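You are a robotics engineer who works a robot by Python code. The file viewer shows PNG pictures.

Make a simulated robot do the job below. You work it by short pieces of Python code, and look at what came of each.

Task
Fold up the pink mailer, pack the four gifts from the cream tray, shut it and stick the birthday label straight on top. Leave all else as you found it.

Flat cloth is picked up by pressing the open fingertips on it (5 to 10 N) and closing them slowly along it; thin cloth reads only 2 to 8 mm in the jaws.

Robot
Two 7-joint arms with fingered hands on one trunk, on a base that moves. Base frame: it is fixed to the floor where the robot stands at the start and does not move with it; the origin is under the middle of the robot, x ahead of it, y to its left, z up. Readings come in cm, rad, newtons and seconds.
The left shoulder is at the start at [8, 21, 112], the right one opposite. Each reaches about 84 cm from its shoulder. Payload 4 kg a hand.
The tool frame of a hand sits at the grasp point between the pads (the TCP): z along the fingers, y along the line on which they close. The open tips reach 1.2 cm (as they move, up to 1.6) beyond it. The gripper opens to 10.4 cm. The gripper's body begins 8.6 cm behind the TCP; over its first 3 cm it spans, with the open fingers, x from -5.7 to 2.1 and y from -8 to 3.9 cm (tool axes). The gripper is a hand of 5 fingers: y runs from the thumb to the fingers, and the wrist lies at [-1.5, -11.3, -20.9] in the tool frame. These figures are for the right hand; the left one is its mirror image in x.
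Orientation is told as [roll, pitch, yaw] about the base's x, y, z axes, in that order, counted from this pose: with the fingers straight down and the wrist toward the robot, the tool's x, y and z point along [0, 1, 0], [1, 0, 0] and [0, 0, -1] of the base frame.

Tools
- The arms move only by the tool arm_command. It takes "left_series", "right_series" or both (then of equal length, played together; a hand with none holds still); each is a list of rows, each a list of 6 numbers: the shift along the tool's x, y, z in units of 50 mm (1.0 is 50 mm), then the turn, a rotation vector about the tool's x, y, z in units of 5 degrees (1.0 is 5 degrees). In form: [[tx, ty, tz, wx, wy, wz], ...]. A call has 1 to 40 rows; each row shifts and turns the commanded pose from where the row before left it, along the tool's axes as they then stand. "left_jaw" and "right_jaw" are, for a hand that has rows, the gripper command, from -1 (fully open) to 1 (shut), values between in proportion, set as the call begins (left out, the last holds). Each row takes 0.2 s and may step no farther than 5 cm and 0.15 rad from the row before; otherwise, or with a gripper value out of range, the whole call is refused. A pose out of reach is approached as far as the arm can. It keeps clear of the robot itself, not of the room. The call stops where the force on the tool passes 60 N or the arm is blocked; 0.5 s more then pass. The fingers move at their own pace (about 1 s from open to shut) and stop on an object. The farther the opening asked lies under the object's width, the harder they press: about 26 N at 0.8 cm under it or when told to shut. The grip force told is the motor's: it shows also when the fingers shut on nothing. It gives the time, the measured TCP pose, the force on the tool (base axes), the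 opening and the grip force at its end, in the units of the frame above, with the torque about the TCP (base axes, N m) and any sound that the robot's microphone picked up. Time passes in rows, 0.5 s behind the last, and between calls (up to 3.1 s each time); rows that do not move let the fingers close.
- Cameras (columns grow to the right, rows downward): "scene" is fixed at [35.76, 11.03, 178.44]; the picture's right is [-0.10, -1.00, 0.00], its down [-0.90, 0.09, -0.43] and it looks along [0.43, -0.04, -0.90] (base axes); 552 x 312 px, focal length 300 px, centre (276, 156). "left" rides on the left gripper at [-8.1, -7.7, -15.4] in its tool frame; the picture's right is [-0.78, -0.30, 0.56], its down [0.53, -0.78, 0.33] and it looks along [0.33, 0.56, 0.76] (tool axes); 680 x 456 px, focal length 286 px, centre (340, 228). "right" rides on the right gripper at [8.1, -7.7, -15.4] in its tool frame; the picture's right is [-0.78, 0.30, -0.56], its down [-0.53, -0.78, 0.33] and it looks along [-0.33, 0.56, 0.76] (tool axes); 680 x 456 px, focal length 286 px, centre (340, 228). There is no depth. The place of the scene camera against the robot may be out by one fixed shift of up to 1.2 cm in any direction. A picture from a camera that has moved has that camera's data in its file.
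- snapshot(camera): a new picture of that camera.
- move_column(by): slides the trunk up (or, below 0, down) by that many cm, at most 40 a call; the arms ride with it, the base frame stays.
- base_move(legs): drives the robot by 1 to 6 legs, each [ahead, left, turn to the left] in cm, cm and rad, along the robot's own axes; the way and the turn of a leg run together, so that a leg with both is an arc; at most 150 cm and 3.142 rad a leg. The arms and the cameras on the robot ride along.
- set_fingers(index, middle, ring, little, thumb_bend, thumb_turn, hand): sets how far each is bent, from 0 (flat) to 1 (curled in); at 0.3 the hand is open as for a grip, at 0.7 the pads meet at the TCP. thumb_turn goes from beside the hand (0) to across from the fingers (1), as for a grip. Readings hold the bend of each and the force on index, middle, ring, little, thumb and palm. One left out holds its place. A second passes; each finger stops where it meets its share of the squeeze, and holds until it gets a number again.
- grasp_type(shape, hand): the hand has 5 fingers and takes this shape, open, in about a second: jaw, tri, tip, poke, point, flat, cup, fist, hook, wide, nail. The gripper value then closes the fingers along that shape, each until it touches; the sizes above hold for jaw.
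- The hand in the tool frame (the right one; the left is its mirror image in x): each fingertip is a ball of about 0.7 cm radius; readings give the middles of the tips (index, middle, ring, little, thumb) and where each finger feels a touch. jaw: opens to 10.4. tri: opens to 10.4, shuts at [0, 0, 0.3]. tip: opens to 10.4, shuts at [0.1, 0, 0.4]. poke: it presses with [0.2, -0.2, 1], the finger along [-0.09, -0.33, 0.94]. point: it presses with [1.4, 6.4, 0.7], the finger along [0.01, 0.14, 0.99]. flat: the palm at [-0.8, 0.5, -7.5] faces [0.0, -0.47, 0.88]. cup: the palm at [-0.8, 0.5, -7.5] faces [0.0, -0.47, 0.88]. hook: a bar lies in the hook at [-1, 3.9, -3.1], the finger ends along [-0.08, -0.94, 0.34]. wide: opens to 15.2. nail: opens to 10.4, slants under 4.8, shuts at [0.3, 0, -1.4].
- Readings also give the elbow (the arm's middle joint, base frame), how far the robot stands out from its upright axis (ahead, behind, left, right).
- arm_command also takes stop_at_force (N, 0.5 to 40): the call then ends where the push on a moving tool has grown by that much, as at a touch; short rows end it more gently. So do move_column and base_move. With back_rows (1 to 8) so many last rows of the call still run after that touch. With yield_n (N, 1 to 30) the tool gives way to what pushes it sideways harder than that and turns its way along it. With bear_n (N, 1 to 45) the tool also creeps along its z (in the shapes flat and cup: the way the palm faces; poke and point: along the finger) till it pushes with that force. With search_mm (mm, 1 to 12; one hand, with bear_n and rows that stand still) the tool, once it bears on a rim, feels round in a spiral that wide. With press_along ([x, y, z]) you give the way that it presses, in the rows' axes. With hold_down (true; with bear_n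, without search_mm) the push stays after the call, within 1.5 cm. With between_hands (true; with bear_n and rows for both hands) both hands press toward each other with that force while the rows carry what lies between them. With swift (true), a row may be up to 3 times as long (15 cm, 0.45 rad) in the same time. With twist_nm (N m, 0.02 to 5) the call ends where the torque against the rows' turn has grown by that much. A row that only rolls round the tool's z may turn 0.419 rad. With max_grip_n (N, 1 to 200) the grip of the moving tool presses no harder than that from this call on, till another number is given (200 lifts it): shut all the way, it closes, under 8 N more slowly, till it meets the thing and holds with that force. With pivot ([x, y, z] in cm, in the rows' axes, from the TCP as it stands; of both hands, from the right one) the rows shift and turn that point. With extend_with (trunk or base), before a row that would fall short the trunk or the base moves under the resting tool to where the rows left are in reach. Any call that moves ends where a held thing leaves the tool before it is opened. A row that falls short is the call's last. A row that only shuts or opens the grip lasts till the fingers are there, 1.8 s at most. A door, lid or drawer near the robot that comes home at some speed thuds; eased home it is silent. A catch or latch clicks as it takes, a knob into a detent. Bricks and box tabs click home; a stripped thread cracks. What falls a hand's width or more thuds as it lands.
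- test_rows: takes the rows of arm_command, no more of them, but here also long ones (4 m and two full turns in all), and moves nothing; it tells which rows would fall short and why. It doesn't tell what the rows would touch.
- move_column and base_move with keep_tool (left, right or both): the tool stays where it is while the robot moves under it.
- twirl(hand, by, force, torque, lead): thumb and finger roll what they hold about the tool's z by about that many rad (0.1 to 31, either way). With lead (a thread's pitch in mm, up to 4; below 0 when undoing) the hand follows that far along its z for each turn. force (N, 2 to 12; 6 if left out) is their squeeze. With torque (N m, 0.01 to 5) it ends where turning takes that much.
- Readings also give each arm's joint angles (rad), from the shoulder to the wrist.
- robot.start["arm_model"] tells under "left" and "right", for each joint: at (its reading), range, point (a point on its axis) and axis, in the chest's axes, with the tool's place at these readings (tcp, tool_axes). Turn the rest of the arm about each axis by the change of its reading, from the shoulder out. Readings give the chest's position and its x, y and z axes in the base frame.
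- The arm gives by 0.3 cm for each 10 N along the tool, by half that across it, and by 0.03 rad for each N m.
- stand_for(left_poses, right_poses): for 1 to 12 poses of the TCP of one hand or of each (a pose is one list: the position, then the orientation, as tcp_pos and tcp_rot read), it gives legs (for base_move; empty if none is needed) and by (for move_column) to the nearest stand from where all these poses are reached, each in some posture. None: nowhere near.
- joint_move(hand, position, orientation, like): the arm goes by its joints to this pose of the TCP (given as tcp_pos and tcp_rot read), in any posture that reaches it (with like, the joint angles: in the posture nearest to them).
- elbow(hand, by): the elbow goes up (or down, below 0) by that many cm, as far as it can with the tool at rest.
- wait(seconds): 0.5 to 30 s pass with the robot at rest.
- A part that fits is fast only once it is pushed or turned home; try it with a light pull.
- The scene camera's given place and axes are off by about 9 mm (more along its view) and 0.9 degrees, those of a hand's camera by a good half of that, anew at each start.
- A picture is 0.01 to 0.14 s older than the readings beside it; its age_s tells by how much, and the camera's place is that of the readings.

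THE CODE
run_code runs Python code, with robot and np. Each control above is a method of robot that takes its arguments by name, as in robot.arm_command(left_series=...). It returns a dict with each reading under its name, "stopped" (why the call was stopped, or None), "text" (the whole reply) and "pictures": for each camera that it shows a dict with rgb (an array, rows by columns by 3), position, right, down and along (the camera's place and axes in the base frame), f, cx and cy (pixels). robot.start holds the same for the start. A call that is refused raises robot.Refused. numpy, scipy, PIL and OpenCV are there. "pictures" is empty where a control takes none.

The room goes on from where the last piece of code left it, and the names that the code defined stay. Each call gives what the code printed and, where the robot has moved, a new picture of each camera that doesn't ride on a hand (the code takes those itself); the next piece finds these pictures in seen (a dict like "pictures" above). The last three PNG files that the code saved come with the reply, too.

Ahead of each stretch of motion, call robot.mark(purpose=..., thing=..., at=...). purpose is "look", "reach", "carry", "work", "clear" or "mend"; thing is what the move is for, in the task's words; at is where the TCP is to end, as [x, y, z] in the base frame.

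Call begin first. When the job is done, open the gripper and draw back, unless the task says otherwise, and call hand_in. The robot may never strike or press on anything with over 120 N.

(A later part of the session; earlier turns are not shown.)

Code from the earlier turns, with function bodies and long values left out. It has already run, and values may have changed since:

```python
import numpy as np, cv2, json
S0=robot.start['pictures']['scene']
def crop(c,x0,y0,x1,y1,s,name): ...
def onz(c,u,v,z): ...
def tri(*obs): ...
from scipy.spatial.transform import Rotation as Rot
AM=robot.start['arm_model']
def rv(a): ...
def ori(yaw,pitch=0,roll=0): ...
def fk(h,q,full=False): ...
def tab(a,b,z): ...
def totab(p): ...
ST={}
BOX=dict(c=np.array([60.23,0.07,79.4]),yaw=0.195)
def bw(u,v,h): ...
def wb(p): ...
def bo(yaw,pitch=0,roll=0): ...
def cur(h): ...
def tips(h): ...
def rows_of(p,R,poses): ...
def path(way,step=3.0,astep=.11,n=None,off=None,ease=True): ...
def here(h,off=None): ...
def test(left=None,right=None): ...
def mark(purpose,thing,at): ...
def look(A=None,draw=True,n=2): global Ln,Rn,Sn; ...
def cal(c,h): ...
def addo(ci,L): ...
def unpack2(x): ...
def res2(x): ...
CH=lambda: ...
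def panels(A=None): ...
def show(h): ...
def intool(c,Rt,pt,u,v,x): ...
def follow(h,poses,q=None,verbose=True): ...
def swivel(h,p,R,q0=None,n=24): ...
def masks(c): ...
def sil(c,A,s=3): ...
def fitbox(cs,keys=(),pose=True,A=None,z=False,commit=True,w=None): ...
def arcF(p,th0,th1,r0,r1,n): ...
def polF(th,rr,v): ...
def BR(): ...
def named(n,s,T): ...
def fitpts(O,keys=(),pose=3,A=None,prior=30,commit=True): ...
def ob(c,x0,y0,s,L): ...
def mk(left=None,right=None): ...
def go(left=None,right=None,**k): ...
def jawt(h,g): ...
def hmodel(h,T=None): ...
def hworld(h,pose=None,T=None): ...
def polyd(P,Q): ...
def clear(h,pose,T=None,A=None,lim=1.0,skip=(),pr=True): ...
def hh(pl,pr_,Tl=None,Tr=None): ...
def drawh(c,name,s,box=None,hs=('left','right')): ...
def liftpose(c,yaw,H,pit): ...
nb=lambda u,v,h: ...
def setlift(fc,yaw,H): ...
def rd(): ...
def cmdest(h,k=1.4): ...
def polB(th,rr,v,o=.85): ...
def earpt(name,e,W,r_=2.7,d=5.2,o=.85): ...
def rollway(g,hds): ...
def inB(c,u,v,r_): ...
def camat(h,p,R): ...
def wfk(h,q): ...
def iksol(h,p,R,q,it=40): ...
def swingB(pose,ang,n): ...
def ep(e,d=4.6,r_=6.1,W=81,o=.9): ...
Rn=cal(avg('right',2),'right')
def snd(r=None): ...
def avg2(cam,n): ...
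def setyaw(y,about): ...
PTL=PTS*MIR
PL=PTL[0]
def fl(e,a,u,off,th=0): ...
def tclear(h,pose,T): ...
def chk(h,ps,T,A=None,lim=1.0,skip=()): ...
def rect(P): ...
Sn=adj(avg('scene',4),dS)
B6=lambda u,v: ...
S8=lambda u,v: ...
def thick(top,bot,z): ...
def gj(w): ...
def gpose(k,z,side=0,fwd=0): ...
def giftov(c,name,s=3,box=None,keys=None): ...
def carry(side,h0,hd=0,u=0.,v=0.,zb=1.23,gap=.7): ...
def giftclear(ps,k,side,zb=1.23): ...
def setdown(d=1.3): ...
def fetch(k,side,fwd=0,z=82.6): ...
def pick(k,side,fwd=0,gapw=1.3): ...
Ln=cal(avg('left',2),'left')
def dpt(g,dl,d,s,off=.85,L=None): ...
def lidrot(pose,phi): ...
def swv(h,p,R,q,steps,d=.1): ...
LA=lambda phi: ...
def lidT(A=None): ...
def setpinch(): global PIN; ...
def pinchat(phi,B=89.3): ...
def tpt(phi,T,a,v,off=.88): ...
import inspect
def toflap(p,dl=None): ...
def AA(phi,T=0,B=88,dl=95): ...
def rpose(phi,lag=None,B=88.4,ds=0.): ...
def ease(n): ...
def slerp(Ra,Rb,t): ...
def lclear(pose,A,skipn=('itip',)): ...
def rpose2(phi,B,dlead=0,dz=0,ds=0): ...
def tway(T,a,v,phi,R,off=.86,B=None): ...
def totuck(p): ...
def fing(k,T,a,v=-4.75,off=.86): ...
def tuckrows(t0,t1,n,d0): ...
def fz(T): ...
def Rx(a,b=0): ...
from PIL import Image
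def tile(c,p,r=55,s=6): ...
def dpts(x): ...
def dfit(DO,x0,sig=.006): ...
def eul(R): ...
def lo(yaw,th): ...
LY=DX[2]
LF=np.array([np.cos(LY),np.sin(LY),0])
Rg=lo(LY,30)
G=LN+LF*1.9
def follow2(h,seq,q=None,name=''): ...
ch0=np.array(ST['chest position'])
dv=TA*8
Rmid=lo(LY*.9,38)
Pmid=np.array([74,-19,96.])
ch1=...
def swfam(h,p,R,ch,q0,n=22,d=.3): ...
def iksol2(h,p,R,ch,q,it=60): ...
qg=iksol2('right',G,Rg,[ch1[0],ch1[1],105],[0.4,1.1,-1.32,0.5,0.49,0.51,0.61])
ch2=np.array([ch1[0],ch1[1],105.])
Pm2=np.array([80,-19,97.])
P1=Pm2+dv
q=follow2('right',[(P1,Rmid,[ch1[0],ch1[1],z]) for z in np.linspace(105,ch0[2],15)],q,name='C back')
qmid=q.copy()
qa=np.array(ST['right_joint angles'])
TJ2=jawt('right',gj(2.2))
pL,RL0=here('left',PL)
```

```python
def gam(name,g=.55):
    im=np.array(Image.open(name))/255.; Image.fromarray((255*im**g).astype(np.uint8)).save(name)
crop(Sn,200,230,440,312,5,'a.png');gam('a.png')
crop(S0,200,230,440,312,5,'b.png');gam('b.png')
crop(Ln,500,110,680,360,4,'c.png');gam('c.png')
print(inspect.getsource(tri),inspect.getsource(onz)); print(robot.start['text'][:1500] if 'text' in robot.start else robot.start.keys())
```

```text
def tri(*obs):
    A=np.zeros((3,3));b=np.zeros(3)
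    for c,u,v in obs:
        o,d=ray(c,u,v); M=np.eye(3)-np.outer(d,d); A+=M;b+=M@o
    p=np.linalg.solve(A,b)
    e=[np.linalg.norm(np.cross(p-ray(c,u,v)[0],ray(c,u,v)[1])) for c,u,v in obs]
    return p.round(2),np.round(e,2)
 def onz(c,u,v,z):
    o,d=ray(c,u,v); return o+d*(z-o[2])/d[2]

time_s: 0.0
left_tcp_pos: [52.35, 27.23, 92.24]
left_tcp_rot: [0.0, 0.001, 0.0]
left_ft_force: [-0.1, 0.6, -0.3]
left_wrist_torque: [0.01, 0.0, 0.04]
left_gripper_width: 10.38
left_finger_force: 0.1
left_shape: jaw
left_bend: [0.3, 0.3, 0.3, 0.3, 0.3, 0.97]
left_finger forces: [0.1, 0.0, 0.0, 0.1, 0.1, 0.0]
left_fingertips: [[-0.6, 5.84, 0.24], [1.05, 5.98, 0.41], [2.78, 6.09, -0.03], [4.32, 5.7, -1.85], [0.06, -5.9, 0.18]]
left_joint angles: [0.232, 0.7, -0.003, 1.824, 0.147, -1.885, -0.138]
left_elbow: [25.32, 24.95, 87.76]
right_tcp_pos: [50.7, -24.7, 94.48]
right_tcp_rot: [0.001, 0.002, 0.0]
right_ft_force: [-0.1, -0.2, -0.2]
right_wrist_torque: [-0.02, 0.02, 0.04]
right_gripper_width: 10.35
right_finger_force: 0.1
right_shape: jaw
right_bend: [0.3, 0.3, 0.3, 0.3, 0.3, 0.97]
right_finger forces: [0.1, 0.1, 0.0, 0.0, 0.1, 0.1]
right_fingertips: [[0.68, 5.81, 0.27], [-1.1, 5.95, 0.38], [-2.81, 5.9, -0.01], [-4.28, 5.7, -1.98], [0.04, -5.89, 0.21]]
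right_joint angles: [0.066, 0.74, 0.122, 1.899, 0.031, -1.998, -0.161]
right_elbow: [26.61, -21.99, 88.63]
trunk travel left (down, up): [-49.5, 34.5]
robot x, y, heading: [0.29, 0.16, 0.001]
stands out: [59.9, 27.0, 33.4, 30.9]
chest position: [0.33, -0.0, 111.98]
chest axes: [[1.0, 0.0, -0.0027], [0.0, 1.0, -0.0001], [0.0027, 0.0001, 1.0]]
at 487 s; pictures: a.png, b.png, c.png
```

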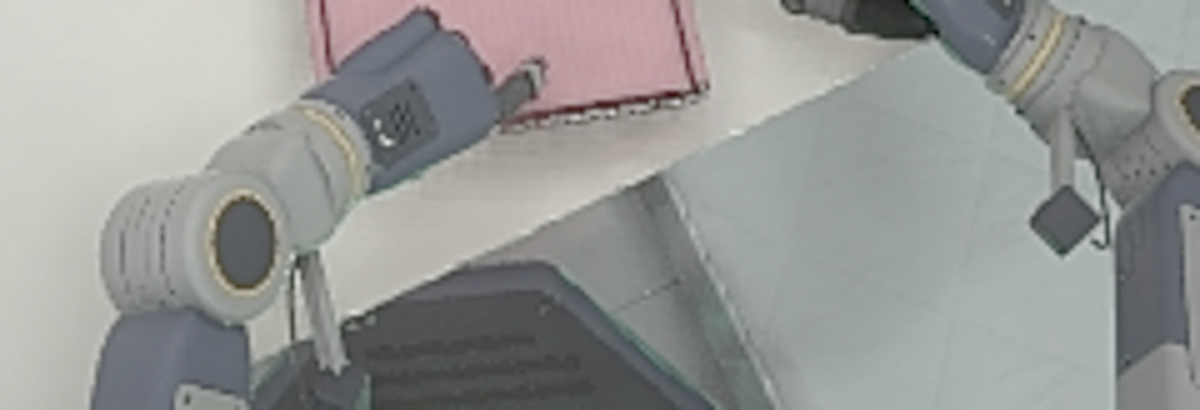

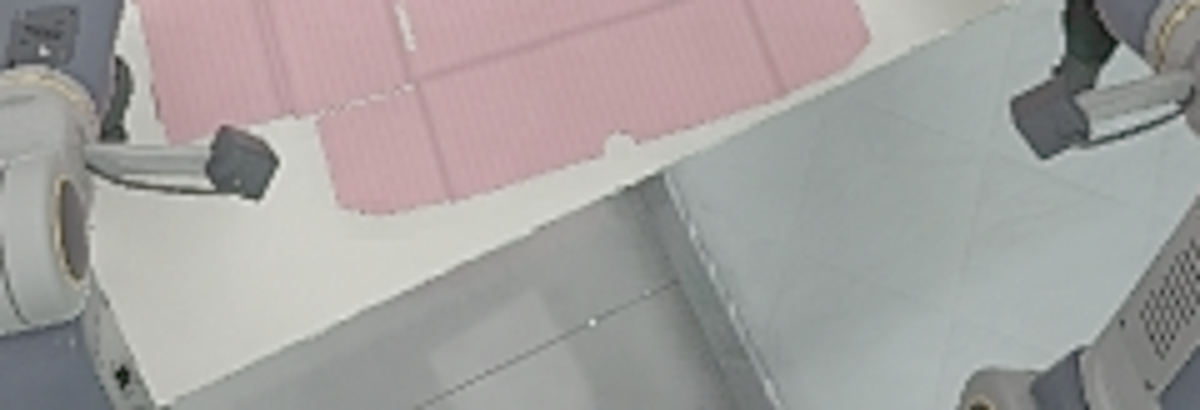

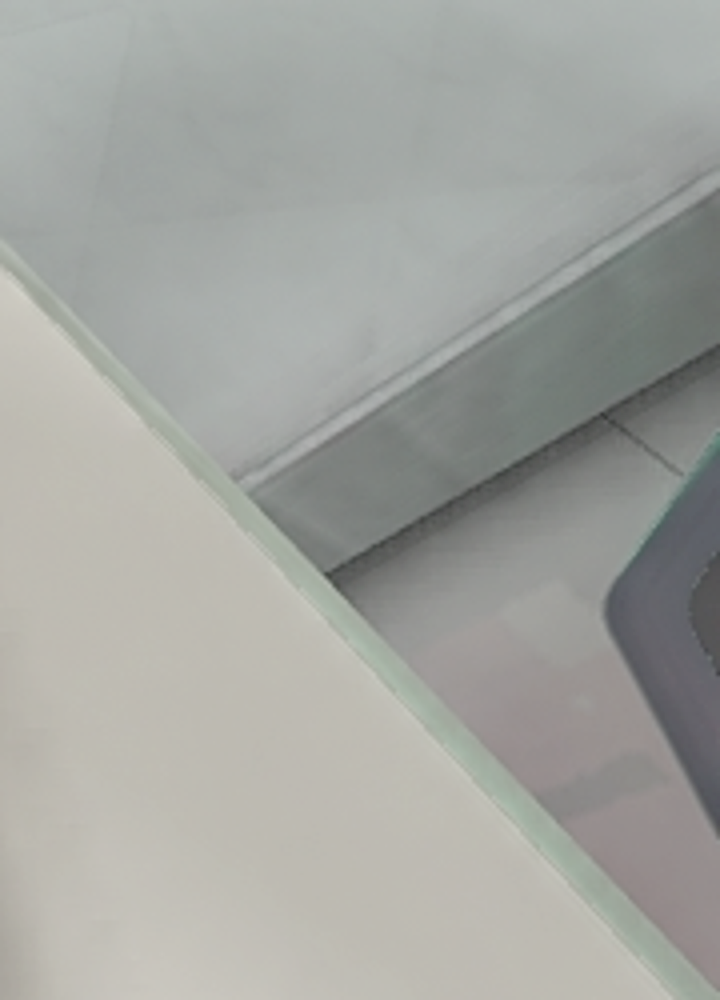

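```python
bx=np.array([*ST['robot x, y, heading'][:2],0]); print(ST['robot x, y, heading'])
pc,e_=tri((Sn,200+550/5,230+262/5),(Ln,500+604/4,110+603/4)); print('corner',pc,e_,'rel',pc-bx,'table',totab(pc).round(1))
zb=pc[2]
for uv in((550,262),(718,410),(455,266),(640,340)): x=onz(Sn,200+uv[0]/5,230+uv[1]/5,zb); print(uv,(x-bx).round(1),totab(x).round(1))
for uv in((604,603),(720,432),(720,835)): x=onz(Ln,500+uv[0]/4,110+uv[1]/4,zb); print('L',uv,(x-bx).round(1),totab(x).round(1))
for z in(0,10,15,20,25):
    print(z,'top edge scene',[totab(onz(Sn,200+u/5,230+v/5,z))[:2].round(1).tolist() for u,v in((665,175),(780,408))],'left',[totab(onz(Ln,500+u/4,110+v/4,z))[:2].round(1).tolist() for u,v in((245,487),(720,182))])
print('foot scene',[totab(onz(Sn,200+u/5,230+v/5,0))[:2].round(1).tolist() for u,v in((640,190),(735,400))],'left',[totab(onz(Ln,500+u/4,110+v/4,0))[:2].round(1).tolist() for u,v in((340,590),(720,362))])
print('base centre',totab(bx).round(1))
```

```text
[17.35, 7.77, -0.001]
corner [41.62 -2.68 24.26] [0.05 0.05] rel [ 24.27 -10.45  24.26] table [-2.  36.1 24.3]
(550, 262) [ 24.3 -10.4  24.3] [-2.  36.1 24.3]
(718, 410) [ 10.5 -24.   24.3] [-19.2  27.4  24.3]
(455, 266) [24.8 -1.4 24.3] [ 1.2 44.6 24.3]
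(640, 340) [ 16.9 -17.9  24.3] [-11.3  31.3  24.3]
L (604, 603) [ 24.2 -10.5  24.3] [-2.1 36.1 24.3]
L (720, 432) [ 18.4 -16.4  24.3] [-9.5 32.2 24.3]
L (720, 835) [24.5 -0.6 24.3] [ 1.1 45.4 24.3]
0 top edge scene [[1.3, 17.8], [-24.2, 17.4]] left [[7.5, 12.8], [-21.5, 12.6]]
10 top edge scene [[1.1, 19.7], [-23.0, 19.3]] left [[6.5, 17.1], [-19.6, 17.0]]
15 top edge scene [[0.9, 20.7], [-22.4, 20.3]] left [[6.0, 19.3], [-18.6, 19.1]]
20 top edge scene [[0.8, 21.6], [-21.8, 21.2]] left [[5.4, 21.4], [-17.6, 21.3]]
25 top edge scene [[0.7, 22.6], [-21.2, 22.2]] left [[4.9, 23.6], [-16.6, 23.5]]
foot scene [[0.9, 21.1], [-21.7, 21.4]] left [[7.6, 22.1], [-14.5, 21.4]]
base centre [-22.   53.4   0. ]
at 487 s; pictures: none, as the robot has not moved
```

```python
def follow2(h,seq,q=None,name='',pr=True):
    "seq: list of (p,R,chest (x,y,z,heading))"
    q=np.array(ST[h+'_joint angles'] if q is None else q,float); rg=np.array(AM[h]['range']); out=[]
    for p,R,ch in seq:
        C=rv([0,0,ch[3]]); c3=np.array(ch[:3]); pc=C.T@(p-c3); Rc=C.T@R
        for k in range(8):
            pp,RR_,P,A=fk(h,q,True); e=np.r_[(pc-pp)/30,Rot.from_matrix(Rc@RR_.T).as_rotvec()]
            J=np.vstack([np.cross(A,pp-P).T/30,A.T]); q=q+J.T@np.linalg.solve(J@J.T+1e-3*np.eye(6),e)
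        m=np.minimum(q-rg[:,0],rg[:,1]-q); sh,el,wr=C@P[1]+c3,C@P[3]+c3,C@P[5]+c3
        pts=np.r_[np.linspace(sh,el,10),np.linspace(el,wr,10)]; B=np.array([wb(x) for x in pts])
        db=np.linalg.norm(np.maximum(np.abs(B-[0,0,4])-[8,11.8,4.1],0),axis=1).min()-5
        tb=np.array([totab(x) for x in pts]); dt=np.sqrt(np.maximum(-tb[:,0],0)**2+np.maximum(-tb[:,1],0)**2+np.maximum(tb[:,2]-78.08,0)**2).min()-5
        out.append((m.min(),int(m.argmin())+1,el,q.copy(),np.linalg.norm(e)*30,db,dt))
    i=int(np.argmin([o[0] for o in out]))
    if pr: print(name,h,'margin %.2f j%d @%d/%d err %.1f box %.1f table %.1f'%(out[i][0],out[i][1],i,len(out),max(o[4] for o in out),min(o[5] for o in out),min(o[6] for o in out)),'q',q.round(2),'el',out[-1][2].round(0),'wrist rel',P[5].round(0))
    return q
def ride(pose,ca,cb):
    Q=rv([0,0,cb[3]-ca[3]]); return np.array(cb[:3])+Q@(pose[0]-np.array(ca[:3])),Q@pose[1]
c0=np.array([*ch0,0.]); PSI=.38; DZ=17
c1=np.array([ch0[0]+7.6,ch0[1]+2.6,ch0[2],PSI]); c2=c1-[0,0,DZ,0]
Pm=np.array([76,-19,99.]); Rmid=lo(LY,36)
pA=path([cur('right'),(Pm,Rmid)]); q=follow2('right',[(p,R,c0) for p,R in pA],name='M1')
q=follow2('right',[(Pm,Rmid,c0+(c1-c0)*t) for t in np.linspace(0,1,10)],q,name='M2')
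Gp=G-LF*4.5
q=follow2('right',[(p,R,c1) for p,R in path([(Pm,Rmid),(Gp+[0,0,DZ],Rg)])],q,name='M3')
q=follow2('right',[(p,R,c2) for p,R in path([(Gp,Rg),(G,Rg)],step=1)],q,name='M5'); qG=q
Rl2=bo(-70,-20,12)
pLA=path([(pL,RL0),(pL+[0,0,3],RL0),(pL+[1,4,14],Rl2)],off=PL); qL=follow2('left',[(p,R,c0) for p,R in pLA],name='L1')
lp=ride(pLA[-1],c0,c2); follow2('left',[(*lp,c2)],qL,name='L low'); print('left tip low',(lp[0]+lp[1]@PL).round(1),wb(lp[0]+lp[1]@PL).round(1),totab(lp[0]+lp[1]@PL).round(1)); clear('left',lp,PTL,None,4)
Pp=bw(-4.0,-1.95,7.96+2.6); Rp=lo(BOX['yaw'],27)
for back,up in((18,17),(24,17),(24,10),(30,10)):
    c3=c2+[-back*np.cos(PSI),-back*np.sin(PSI),up,0]; print('back',back,'up',up,totab(c3[:3]).round(0))
    s0=ride((G,Rg),c2,c3); follow2('right',[(p,R,c3) for p,R in path([s0,(Pp+[0,0,7],Rp),(Pp,Rp)])],qG,name=' place')
    l0=ride(pLA[-1],c0,c3); Rl3=bo(-70,-15,0); follow2('left',[(p,R,c3) for p,R in path([(l0[0]+l0[1]@PL,l0[1]),(bw(3.5,-1.9,12),Rl3),(bw(3.5,-1.9,8.7),Rl3)],off=PL)],qL,name=' press')
```

```text
M1 right margin 0.05 j1 @10/11 err 0.0 box 18.7 table 13.6 q [-1.82 -0.34  1.99  1.25  2.12 -0.68 -1.86] el [ 26. -23. 105.] wrist rel [ 37. -37. -32.]
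M2 right margin 0.05 j1 @0/10 err 0.0 box 12.8 table 19.0 q [-0.73  0.03  2.14  1.46  1.58 -1.44 -1.7 ] el [ 40.  -4. 104.] wrist rel [ 13. -48. -32.]
M3 right margin -0.30 j1 @13/14 err 0.0 box 12.9 table 19.1 q [-2.16 -0.65  2.41  0.76  2.63 -0.63 -2.23] el [ 54. -17. 109.] wrist rel [ 43. -49. -31.]
M5 right margin -0.49 j1 @6/7 err 0.0 box 6.1 table 2.9 q [-2.36 -0.79  2.51  0.5   2.74 -0.69 -2.34] el [ 58. -15.  95.] wrist rel [ 47. -49. -31.]
L1 left margin 0.41 j4 @6/7 err 0.0 box 15.8 table 22.5 q [ 0.26 -0.43 -0.2   2.15  0.82 -1.24 -1.38] el [ 11.  25. 107.] wrist rel [ 23.  20. -20.]
L low left margin 0.41 j4 @0/1 err 0.0 box 19.8 table 11.8 q [ 0.26 -0.43 -0.2   2.15  0.82 -1.24 -1.38] el [13. 24. 90.] wrist rel [ 23.  20. -20.]
left tip low [56.8 21.8 83.4] [ 2.6 17.1  5.1] [19.8 54.9 83.4]
left []
back 18 up 17 [-32.  52. 134.]
 place right margin -0.42 j1 @0/22 err 0.0 box 11.1 table 13.0 q [-1.64  0.78  2.79  1.19  2.16 -1.29 -2.93] el [ 13.   7. 114.] wrist rel [ 16. -11. -46.]
 press left margin 0.46 j4 @0/13 err 0.0 box 13.3 table 19.4 q [-0.18  0.62 -0.53  0.74  1.25 -0.97 -1.44] el [ 23.  30. 108.] wrist rel [ 49.   3. -31.]
back 24 up 17 [-38.  52. 134.]
 place right margin -0.43 j1 @0/20 err 0.0 box 11.8 table 13.0 q [-1.64  0.67  2.51  1.11  2.38 -1.1  -3.07] el [  8.   2. 111.] wrist rel [ 22. -11. -46.]
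 press left margin 0.19 j4 @13/14 err 0.0 box 13.2 table 19.4 q [-0.31  0.91 -0.4   0.22  1.4  -0.98 -1.71] el [ 25.  26. 114.] wrist rel [ 55.   3. -31.]
back 24 up 10 [-38.  52. 127.]
 place right margin -0.43 j1 @0/20 err 0.0 box 6.8 table 12.9 q [-1.71  0.84  2.55  1.44  2.26 -0.97 -2.96] el [  5.   5. 108.] wrist rel [ 22. -11. -39.]
 press left margin 0.47 j4 @0/13 err 0.0 box 13.3 table 19.4 q [-0.2   0.83 -0.47  0.63  1.25 -1.09 -1.38] el [ 23.  28. 105.] wrist rel [ 55.   3. -24.]
back 30 up 10 [-44.  51. 127.]
 place right margin -0.48 j7 @14/19 err 0.0 box 8.3 table 12.9 q [-1.89  0.51  2.18  1.32  3.01 -0.71 -3.44] el [  1.  -7. 101.] wrist rel [ 28. -11. -39.]
 press left margin -0.37 j4 @14/15 err 1.1 box 13.2 table 19.6 q [-0.38  1.31 -0.29 -0.33  1.42 -1.02 -1.9 ] el [ 24.  23. 113.] wrist rel [ 60.   3. -24.]
at 487 s; pictures: none, as the robot has not moved
```

```python
def ik4(h,p,R,ch,q):
    C=rv([0,0,ch[3]]); return iksol2(h,C.T@(p-np.array(ch[:3])),C.T@R,[0,0,0],q)
def fkw(h,q,ch):
    C=rv([0,0,ch[3]]); pp,RR_,P,A=fk(h,q,True); return (C@pp+ch[:3],C@RR_),P@C.T+ch[:3]
P1=np.array([62,-22,98.]); R1_=slerp(cur('right')[1],lo(.1,42),.6)
pA=path([cur('right'),(P1,R1_)]); q1_=follow2('right',[(p,R,c0) for p,R in pA],name='M1')
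for seed in([.9,1.0,-.6,.8,0,.6,.6],[1.0,1.0,-1.0,.8,.3,.6,.5],[1.0,1.1,-1.4,.8,.6,.6,.4]):
    qp=ik4('right',Gp,Rg,c2,seed); print('pre',qp.round(2))
    for t in np.linspace(0,1,9):
        pose,P=fkw('right',q1_+(qp-q1_)*t,c1); W,r_,N=hworld('right',pose,TJ2)
        print('   ',pose[0].round(0),totab(pose[0])[:2].round(0),np.round(eul(pose[1]),1),'low',(W[:,2]-r_).min().round(0),'el',P[3].round(0))
    qG=follow2('right',[(p,R,c2) for p,R in path([(Gp,Rg),(G,Rg)],step=1)],qp,name='M5')
    for back,up in((18,17),(22,14),(24,10)):
        c3=c2+[-back*np.cos(PSI),-back*np.sin(PSI),up,0]
        s0=ride((G,Rg),c2,c3); follow2('right',[(p,R,c3) for p,R in path([s0,(Pp+[0,0,7],Rp),(Pp,Rp)])],qG,name=' place %d %d'%(back,up))
```

```text
M1 right margin 0.70 j6 @0/8 err 0.0 box 20.3 table 14.4 q [-0.57 -0.3   1.13  1.58  1.79 -0.96 -1.41] el [ 16. -17. 105.] wrist rel [ 24. -41. -30.]
pre [ 1.06  0.72 -1.    0.76 -0.2   0.6   0.78]
    [77. -1. 98.] [33. 27.] [ 0.3 -0.8  0.5] low 96.0 el [ 33. -13. 105.]
    [80.  2. 92.] [36. 29.] [ 0.5 -0.6  0.2] low 90.0 el [ 34. -10. 104.]
    [83.  5. 89.] [40. 30.] [ 0.6 -0.4  0. ] low 87.0 el [ 37.  -7. 104.]
    [89.  5. 88.] [45. 30.] [ 0.6 -0.4 -0.1] low 87.0 el [ 40.  -6. 104.]
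    [95.  4. 91.] [50. 26.] [ 0.6 -0.5 -0.3] low 89.0 el [ 44.  -6. 104.]
    [100.   1.  95.] [55. 22.] [ 0.6 -0.7 -0.3] low 93.0 el [ 48.  -7. 105.]
    [104.  -2. 100.] [58. 18.] [ 0.5 -0.9 -0.3] low 98.0 el [ 51. -10. 106.]
    [106.  -5. 104.] [58. 15.] [ 0.3 -1.1 -0.1] low 98.0 el [ 53. -15. 108.]
    [104.  -8. 102.] [56. 12.] [ 0.  -1.   0.4] low 98.0 el [ 54. -20. 110.]
M5 right margin 0.46 j4 @6/7 err 0.0 box 7.8 table 2.9 q [ 0.84  0.83 -0.89  0.49 -0.11  0.67  0.72] el [ 59. -17.  96.] wrist rel [ 47. -49. -31.]
 place 18 17 right margin -1.74 j1 @21/22 err 0.0 box 11.0 table 13.0 q [ 3.61  0.47 -3.66  1.19  0.32  1.07 -0.44] el [  8. -13. 108.] wrist rel [ 16. -11. -46.]
 place 22 14 right margin -1.53 j1 @16/21 err 0.0 box 9.3 table 13.0 q [ 3.38  0.36 -3.64  1.29  0.62  1.   -0.67] el [  8. -17. 103.] wrist rel [ 20. -11. -43.]
 place 24 10 right margin -1.57 j1 @15/20 err 0.0 box 6.8 table 12.8 q [ 3.38  0.36 -3.65  1.44  0.69  0.89 -0.78] el [  6. -18.  99.] wrist rel [ 22. -11. -39.]
pre [ 1.12  0.8  -1.29  0.76  0.18  0.6   0.61]
    [77. -1. 98.] [33. 27.] [ 0.3 -0.8  0.5] low 96.0 el [ 33. -13. 105.]
    [80.  4. 93.] [36. 31.] [ 0.6 -0.6  0.2] low 91.0 el [ 35. -10. 104.]
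    [84.  8. 91.] [41. 34.] [ 0.7 -0.5  0. ] low 89.0 el [ 37.  -7. 104.]
    [89. 10. 91.] [47. 34.] [ 0.7 -0.4 -0.1] low 90.0 el [ 41.  -6. 104.]
    [95. 10. 94.] [53. 32.] [ 0.7 -0.5 -0.2] low 92.0 el [ 46.  -6. 104.]
    [101.   7.  98.] [57. 27.] [ 0.6 -0.7 -0.3] low 96.0 el [ 50.  -8. 105.]
    [104.   3. 102.] [59. 22.] [ 0.6 -0.9 -0.3] low 99.0 el [ 53. -12. 107.]
    [106.  -2. 104.] [59. 17.] [ 0.4 -1.  -0. ] low 99.0 el [ 55. -17. 109.]
    [104.  -8. 102.] [56. 12.] [ 0.  -1.   0.4] low 98.0 el [ 55. -22. 113.]
M5 right margin 0.46 j4 @6/7 err 0.0 box 9.6 table 2.9 q [ 0.88  0.89 -1.19  0.49  0.25  0.68  0.61] el [ 59. -19.  97.] wrist rel [ 47. -49. -31.]
 place 18 17 right margin -1.52 j1 @21/22 err 0.0 box 11.0 table 13.0 q [ 3.39  0.42 -3.62  1.19  0.53  1.12 -0.55] el [ 10. -16. 107.] wrist rel [ 16. -11. -46.]
 place 22 14 right margin -1.43 j1 @16/21 err 0.0 box 9.3 table 13.0 q [ 3.28  0.34 -3.6   1.29  0.69  1.02 -0.7 ] el [  8. -18. 103.] wrist rel [ 20. -11. -43.]
 place 24 10 right margin -1.43 j1 @15/20 err 0.0 box 6.8 table 12.8 q [ 3.25  0.34 -3.58  1.44  0.78  0.92 -0.83] el [  7. -19.  99.] wrist rel [ 22. -11. -39.]
pre [ 1.14  0.9  -1.55  0.76  0.56  0.64  0.45]
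    [77. -1. 98.] [33. 27.] [ 0.3 -0.8  0.5] low 96.0 el [ 33. -13. 105.]
    [80.  6. 94.] [37. 33.] [ 0.6 -0.6  0.2] low 92.0 el [ 35.  -9. 104.]
    [84. 12. 93.] [43. 37.] [ 0.8 -0.5  0. ] low 91.0 el [ 38.  -7. 104.]
    [89. 15. 95.] [49. 38.] [ 0.8 -0.5 -0.1] low 93.0 el [ 42.  -5. 104.]
    [95. 15. 97.] [54. 37.] [ 0.8 -0.5 -0.2] low 96.0 el [ 47.  -6. 105.]
    [100.  13. 101.] [59. 33.] [ 0.7 -0.7 -0.2] low 99.0 el [ 51.  -9. 106.]
    [104.   8. 103.] [61. 27.] [ 0.6 -0.9 -0.2] low 100.0 el [ 55. -13. 108.]
    [106.   1. 104.] [60. 20.] [ 0.4 -1.  -0. ] low 99.0 el [ 56. -18. 111.]
    [104.  -8. 102.] [56. 12.] [ 0.  -1.   0.4] low 98.0 el [ 56. -24. 115.]
M5 right margin 0.46 j4 @6/7 err 0.0 box 11.3 table 2.9 q [ 0.9   0.96 -1.49  0.49  0.61  0.71  0.51] el [ 60. -20.  99.] wrist rel [ 47. -49. -31.]
 place 18 17 right margin -1.14 j1 @17/22 err 0.0 box 11.0 table 13.0 q [ 3.    0.35 -3.49  1.19  0.82  1.21 -0.69] el [ 13. -20. 106.] wrist rel [ 16. -11. -46.]
 place 22 14 right margin -1.05 j1 @16/21 err 0.0 box 9.3 table 13.0 q [ 2.89  0.3  -3.4   1.29  0.91  1.12 -0.81] el [ 11. -21. 103.] wrist rel [ 20. -11. -43.]
 place 24 10 right margin -1.05 j1 @15/20 err 0.0 box 6.8 table 12.8 q [ 2.88  0.3  -3.37  1.44  0.97  1.01 -0.93] el [ 10. -22.  99.] wrist rel [ 22. -11. -39.]
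at 487 s; pictures: none, as the robot has not moved
```

```python
qp=ik4('right',Gp,Rg,c2,[.9,1.0,-.6,.8,0,.6,.6])
res=[]
for P1 in([62,-22,98.],[64,-26,100.],[66,-22,102.]):
  P1=np.array(P1)
  for hd in(-.5,-.3,-.1,.1):
    for th in(45,55,65):
      for ro in(0,15):
        R1_=ori(np.degrees(hd),-(90-th),ro); pA=path([cur('right'),(P1,R1_)]); q1_=follow2('right',[(p,R,c0) for p,R in pA],pr=False)
        W=np.array([fkw('right',q1_+(qp-q1_)*t,c1)[0][0] for t in np.linspace(0,1,13)]); d=W[-1]-W[0]; d/=np.linalg.norm(d)
        dev=np.linalg.norm(np.cross(W-W[0],d),axis=1).max(); res.append((round(dev,1),P1.tolist(),hd,th,ro,len(pA),q1_.round(2).tolist(),round(W[:,2].min()),round(max(totab(w)[1] for w in W))))
res.sort(); [print(x) for x in res[:8]]
def swf(h,p,R,ch,q0,n=14):
    C=rv([0,0,ch[3]]); swfam(h,C.T@(p-ch[:3]),C.T@R,[0,0,0],ik4(h,p,R,ch,q0),n=n)
for back,up,turn in((20,17,0),(24,8,-.38)):
    c3=c2+[-back*np.cos(PSI+turn/2),-back*np.sin(PSI+turn/2),up,turn]; print('stand',c3.round(2),totab(c3[:3]).round(0))
    swf('right',Pp,Rp,c3,[.2,-.2,-.5,1.3,0,1.0,0])
```

```text
(np.float64(4.7), [62.0, -22.0, 98.0], -0.3, 45, 0, 15, [0.51, -0.47, -0.16, 1.86, 2.0, -0.06, -2.08], 96, 27)
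(np.float64(5.4), [62.0, -22.0, 98.0], -0.5, 55, 0, 16, [1.23, -0.62, -0.71, 1.94, -0.07, -0.21, -0.34], 97, 27)
(np.float64(5.7), [62.0, -22.0, 98.0], -0.5, 45, 15, 14, [0.5, -0.47, -0.12, 1.84, 2.21, -0.12, -2.1], 95, 27)
(np.float64(5.9), [66.0, -22.0, 102.0], -0.3, 45, 0, 15, [0.78, -0.36, -0.43, 1.91, 0.31, -0.17, -0.47], 102, 27)
(np.float64(7.3), [62.0, -22.0, 98.0], -0.5, 55, 15, 14, [0.56, -0.43, -0.17, 1.94, 0.4, -0.27, -0.27], 98, 27)
(np.float64(8.1), [62.0, -22.0, 98.0], -0.3, 55, 0, 15, [0.59, -0.42, -0.23, 1.96, 0.15, -0.31, -0.25], 98, 27)
(np.float64(8.3), [64.0, -26.0, 100.0], -0.5, 55, 0, 16, [0.8, -0.31, -0.47, 1.95, -0.44, -0.43, 0.31], 100, 25)
(np.float64(8.4), [62.0, -22.0, 98.0], -0.1, 45, 0, 13, [-0.1, -0.47, 0.35, 1.84, 1.9, -0.15, -1.77], 95, 28)
stand [  6.57   2.79 133.72   0.38] [-34.  52. 134.]
   -7 m 0.18 j1 [ 10.   2. -19.] [ 1.69 -0.8  -0.35  1.16 -1.17  1.35  0.25]
   -5 m 0.45 j2 [  3.  -1. -22.] [ 1.37 -0.7  -0.48  1.16 -0.76  1.16  0.11]
   -3 m 0.56 j2 [ -2.  -6. -24.] [ 1.06 -0.59 -0.57  1.16 -0.33  1.04 -0.1 ]
   -1 m 0.67 j2 [ -4. -12. -26.] [ 0.73 -0.48 -0.59  1.16  0.1   1.02 -0.33]
   0 m 0.72 j2 [ -5. -15. -27.] [ 0.55 -0.43 -0.57  1.16  0.3   1.04 -0.44]
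   2 m 0.81 j2 [ -4. -20. -28.] [ 0.14 -0.34 -0.46  1.16  0.65  1.12 -0.62]
   4 m 0.78 j6 [ -2. -25. -28.] [-0.32 -0.29 -0.26  1.16  0.93  1.23 -0.74]
   6 m 0.67 j6 [  1. -28. -28.] [-0.79 -0.27  0.    1.16  1.15  1.34 -0.81]
   8 m 0.54 j6 [  4. -31. -28.] [-1.27 -0.29  0.26  1.16  1.35  1.47 -0.85]
   10 m 0.12 j1 [  9. -33. -28.] [-1.75 -0.35  0.48  1.16  1.6   1.62 -0.86]
stand [  1.57   5.68 124.72   0.  ] [-38.  56. 125.]
   -11 m -0.00 j1 [ 15.   6. -11.] [ 1.87 -1.13 -0.48  1.39 -1.78  1.37  0.37]
   -9 m 0.18 j2 [  7.   5. -16.] [ 1.59 -0.97 -0.69  1.39 -1.43  1.08  0.38]
   -7 m 0.37 j2 [  1.   0. -20.] [ 1.34 -0.78 -0.85  1.39 -1.04  0.83  0.27]
   -5 m 0.55 j2 [ -1.  -5. -24.] [ 1.13 -0.61 -0.96  1.39 -0.6   0.66  0.04]
   -3 m 0.70 j2 [ -2. -11. -26.] [ 0.92 -0.45 -1.    1.39 -0.15  0.6  -0.24]
   -1 m 0.84 j2 [ -1. -16. -28.] [ 0.68 -0.32 -0.97  1.39  0.29  0.61 -0.53]
   0 m 0.90 j2 [ -1. -18. -29.] [ 0.52 -0.25 -0.91  1.39  0.48  0.63 -0.66]
   2 m 0.98 j2 [  1. -21. -29.] [ 0.12 -0.17 -0.66  1.39  0.75  0.7  -0.81]
   4 m 1.02 j2 [  2. -23. -29.] [-0.33 -0.13 -0.31  1.39  0.89  0.76 -0.89]
   6 m 1.03 j2 [  4. -25. -29.] [-0.78 -0.13  0.07  1.39  1.    0.81 -0.94]
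   8 m 0.64 j1 [  5. -26. -29.] [-1.23 -0.14  0.44  1.39  1.1   0.86 -0.98]
   10 m 0.18 j1 [  7. -28. -29.] [-1.69 -0.2   0.78  1.39  1.24  0.94 -1.03]
at 487 s; pictures: none, as the robot has not moved
```

```python
pL,RL0=here('left',PL)
ps=path([(pL,RL0),(pL+[0,0,2.4],RL0)],n=7,off=PL)
mark('clear','lid of the pink mailer',ps[-1][0])
r=go(left=ps); snd(); print(wb(tips('left')[0]))
look(draw=False)
```

```text
t 488.4 stopped: None
left pos [49.66, 9.24, 87.81] rot [0.316, -0.136, -1.281] F [-0.1, -0.1, -0.1] T [0.0, 0.0, -0.01] w 0.01 ff [0.1, 0.0, 0.0, 0.0, 0.0, 0.0]
   q [0.171, -0.44, -0.387, 1.883, 0.522, -0.913, -1.44] elbow [10.81, 27.05, 107.5] chest [17.57, 7.53, 133.83]
   box [-5.08  4.94  9.58] miss [ 0.02  0.09 -0.34] 0.016
  SOUND: []
[-4.78504597 -1.49670938 10.11139524]
at 488 s; pictures: scene, a.png, b.png, c.png
```

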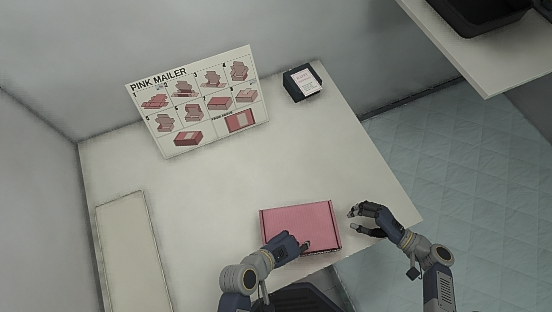

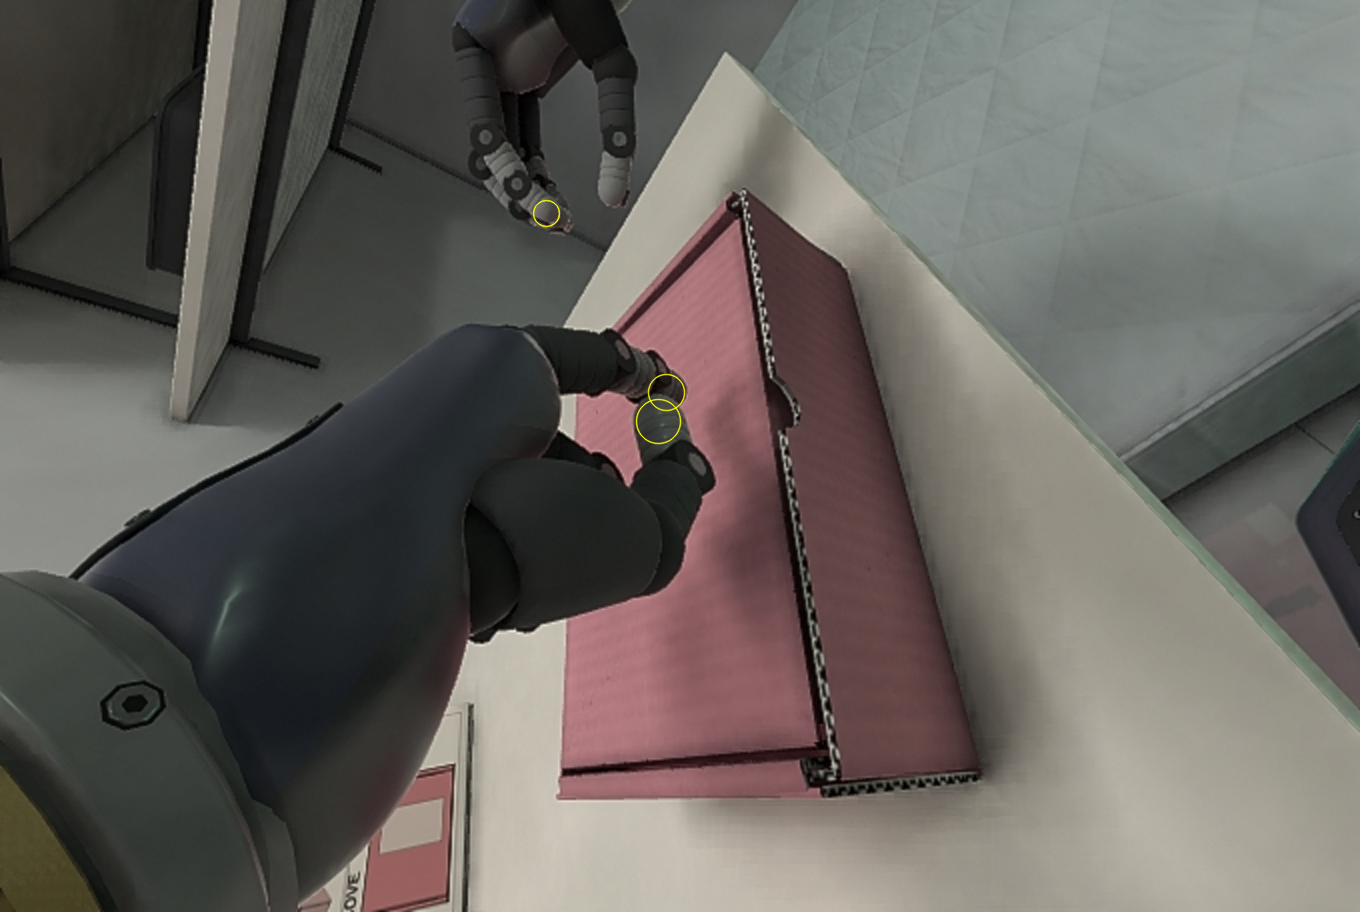

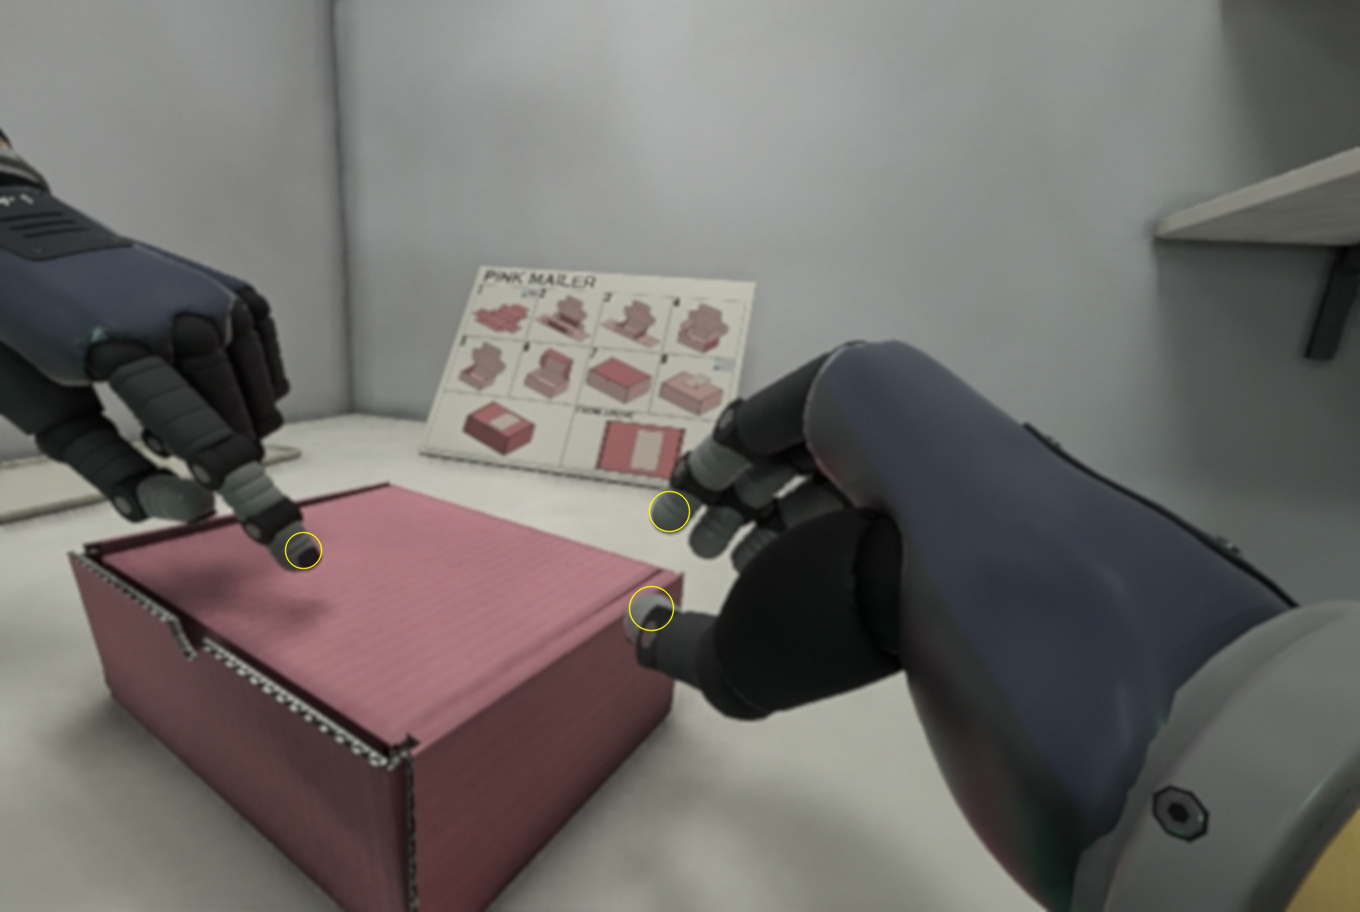

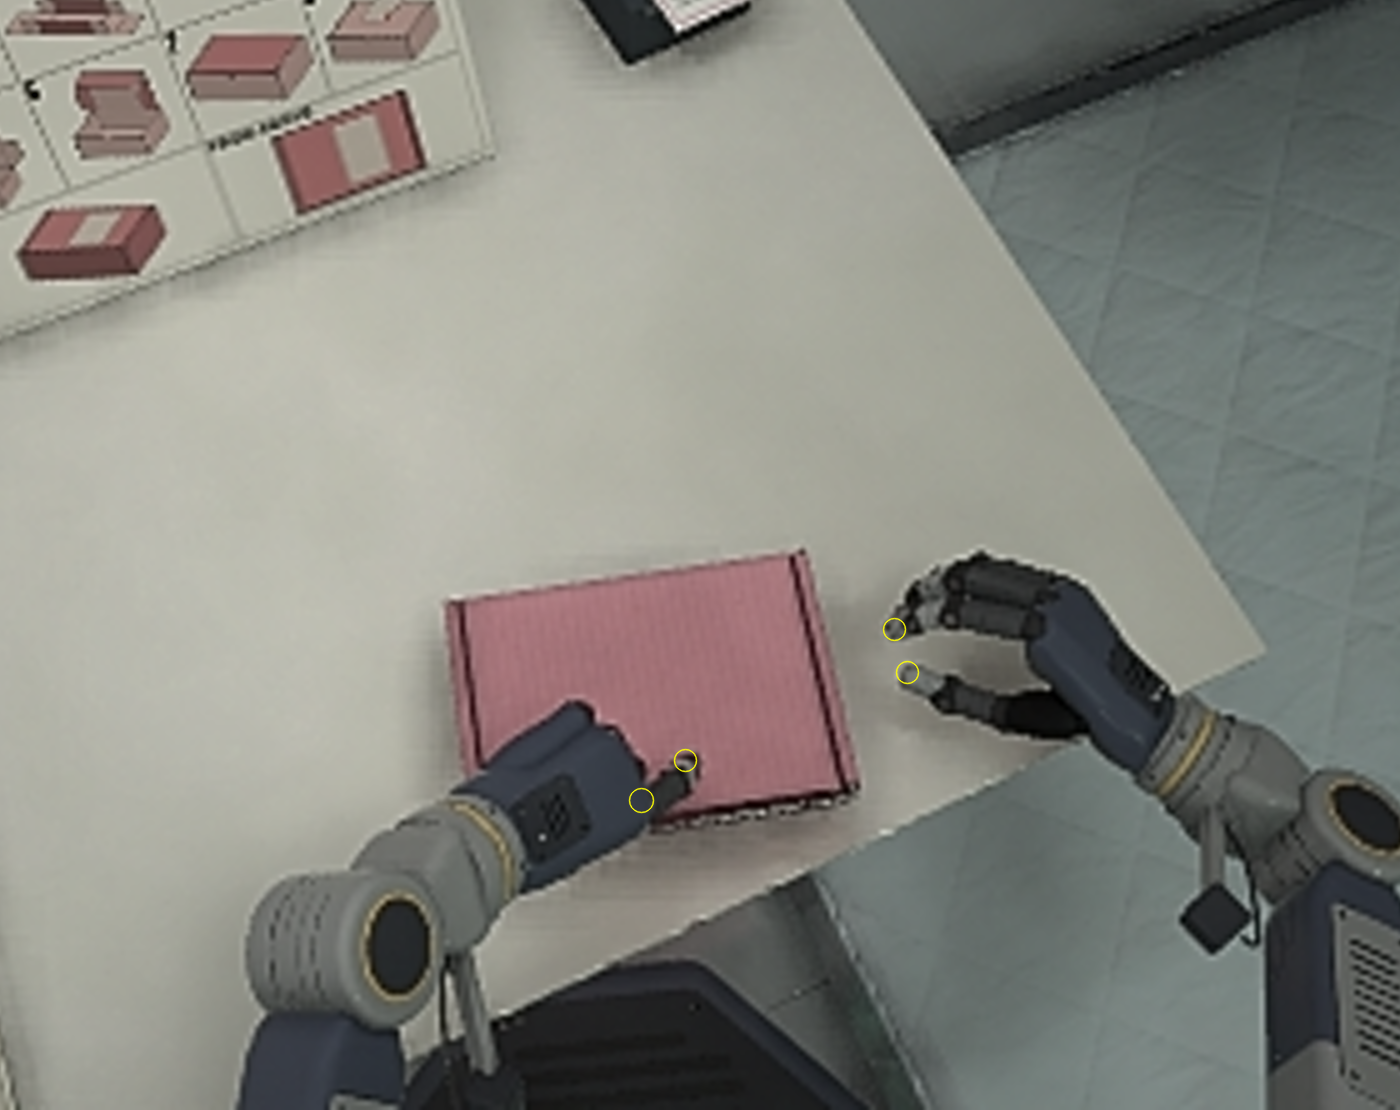

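```python
SHUT=(Ln,Rn,Sn)
pL,RL0=here('left',PL); Rl2=bo(-68,-22,10)
P1=np.array([66,-22,101.]); R1_=ori(np.degrees(-.3),-45,0)
pA=path([cur('right'),(P1,R1_)],astep=.125); n=len(pA)
pLA=path([(pL,RL0),(pL+[2.5,4,14.5],Rl2)],off=PL,n=n)
follow('right',pA);follow('left',pLA); chk('right',pA,TJ2,None,3); print(n,robot.test_rows(**mk(pLA,pA))['text'][:30])
mark('reach','birthday label',P1)
r=go(left=pLA,right=pA,right_jaw=gj(3.0)); snd()
look(draw=False); LAB5=Rn
```

```text
right min margin 0.65 joint 2 at row 8; maxerr 0.1 end q [ 0.8  -0.37 -0.44  1.88  0.47 -0.14 -0.63] elbow [ 16.  -5. 106.] elbow zmin 106 bmax 42
left min margin 0.40 joint 4 at row 12; maxerr 0.0 end q [ 0.28 -0.36 -0.21  2.17  0.84 -1.29 -1.28] elbow [ 13.  26. 106.] elbow zmin 106 bmax 73
right clear {}
13 every row is in reach
left fin
t 491.5 stopped: None
left pos [51.42, 12.68, 100.6] rot [0.176, -0.383, -1.133] F [0.6, 0.2, -0.8] T [0.01, 0.0, 0.02] w 0.01 ff [0.0, 0.0, 0.0, 0.0, 0.1, 0.0]
   q [0.279, -0.377, -0.215, 2.176, 0.831, -1.279, -1.285] elbow [12.95, 25.73, 106.59] chest [17.58, 7.55, 133.88]
   box [-3.15  8.29 22.37] miss [-0.01 -0.07  0.02] 0.004
right pos [65.91, -22.15, 100.73] rot [0.004, -0.78, -0.306] F [-0.2, 0.5, -0.5] T [-0.01, 0.0, -0.01] w 3.1 ff [0.1, 0.1, 0.0, 0.0, 0.0, 0.1]
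   q [-0.81, -0.464, 0.641, 1.881, 2.016, 0.51, -1.686] elbow [14.39, -23.23, 107.83] chest [17.58, 7.55, 133.88]
   box [  9.57 -27.23  22.5 ] miss [-0.09 -0.15 -0.27] 0.007
  SOUND: []
at 492 s; pictures: scene, a.png, b.png, c.png
```

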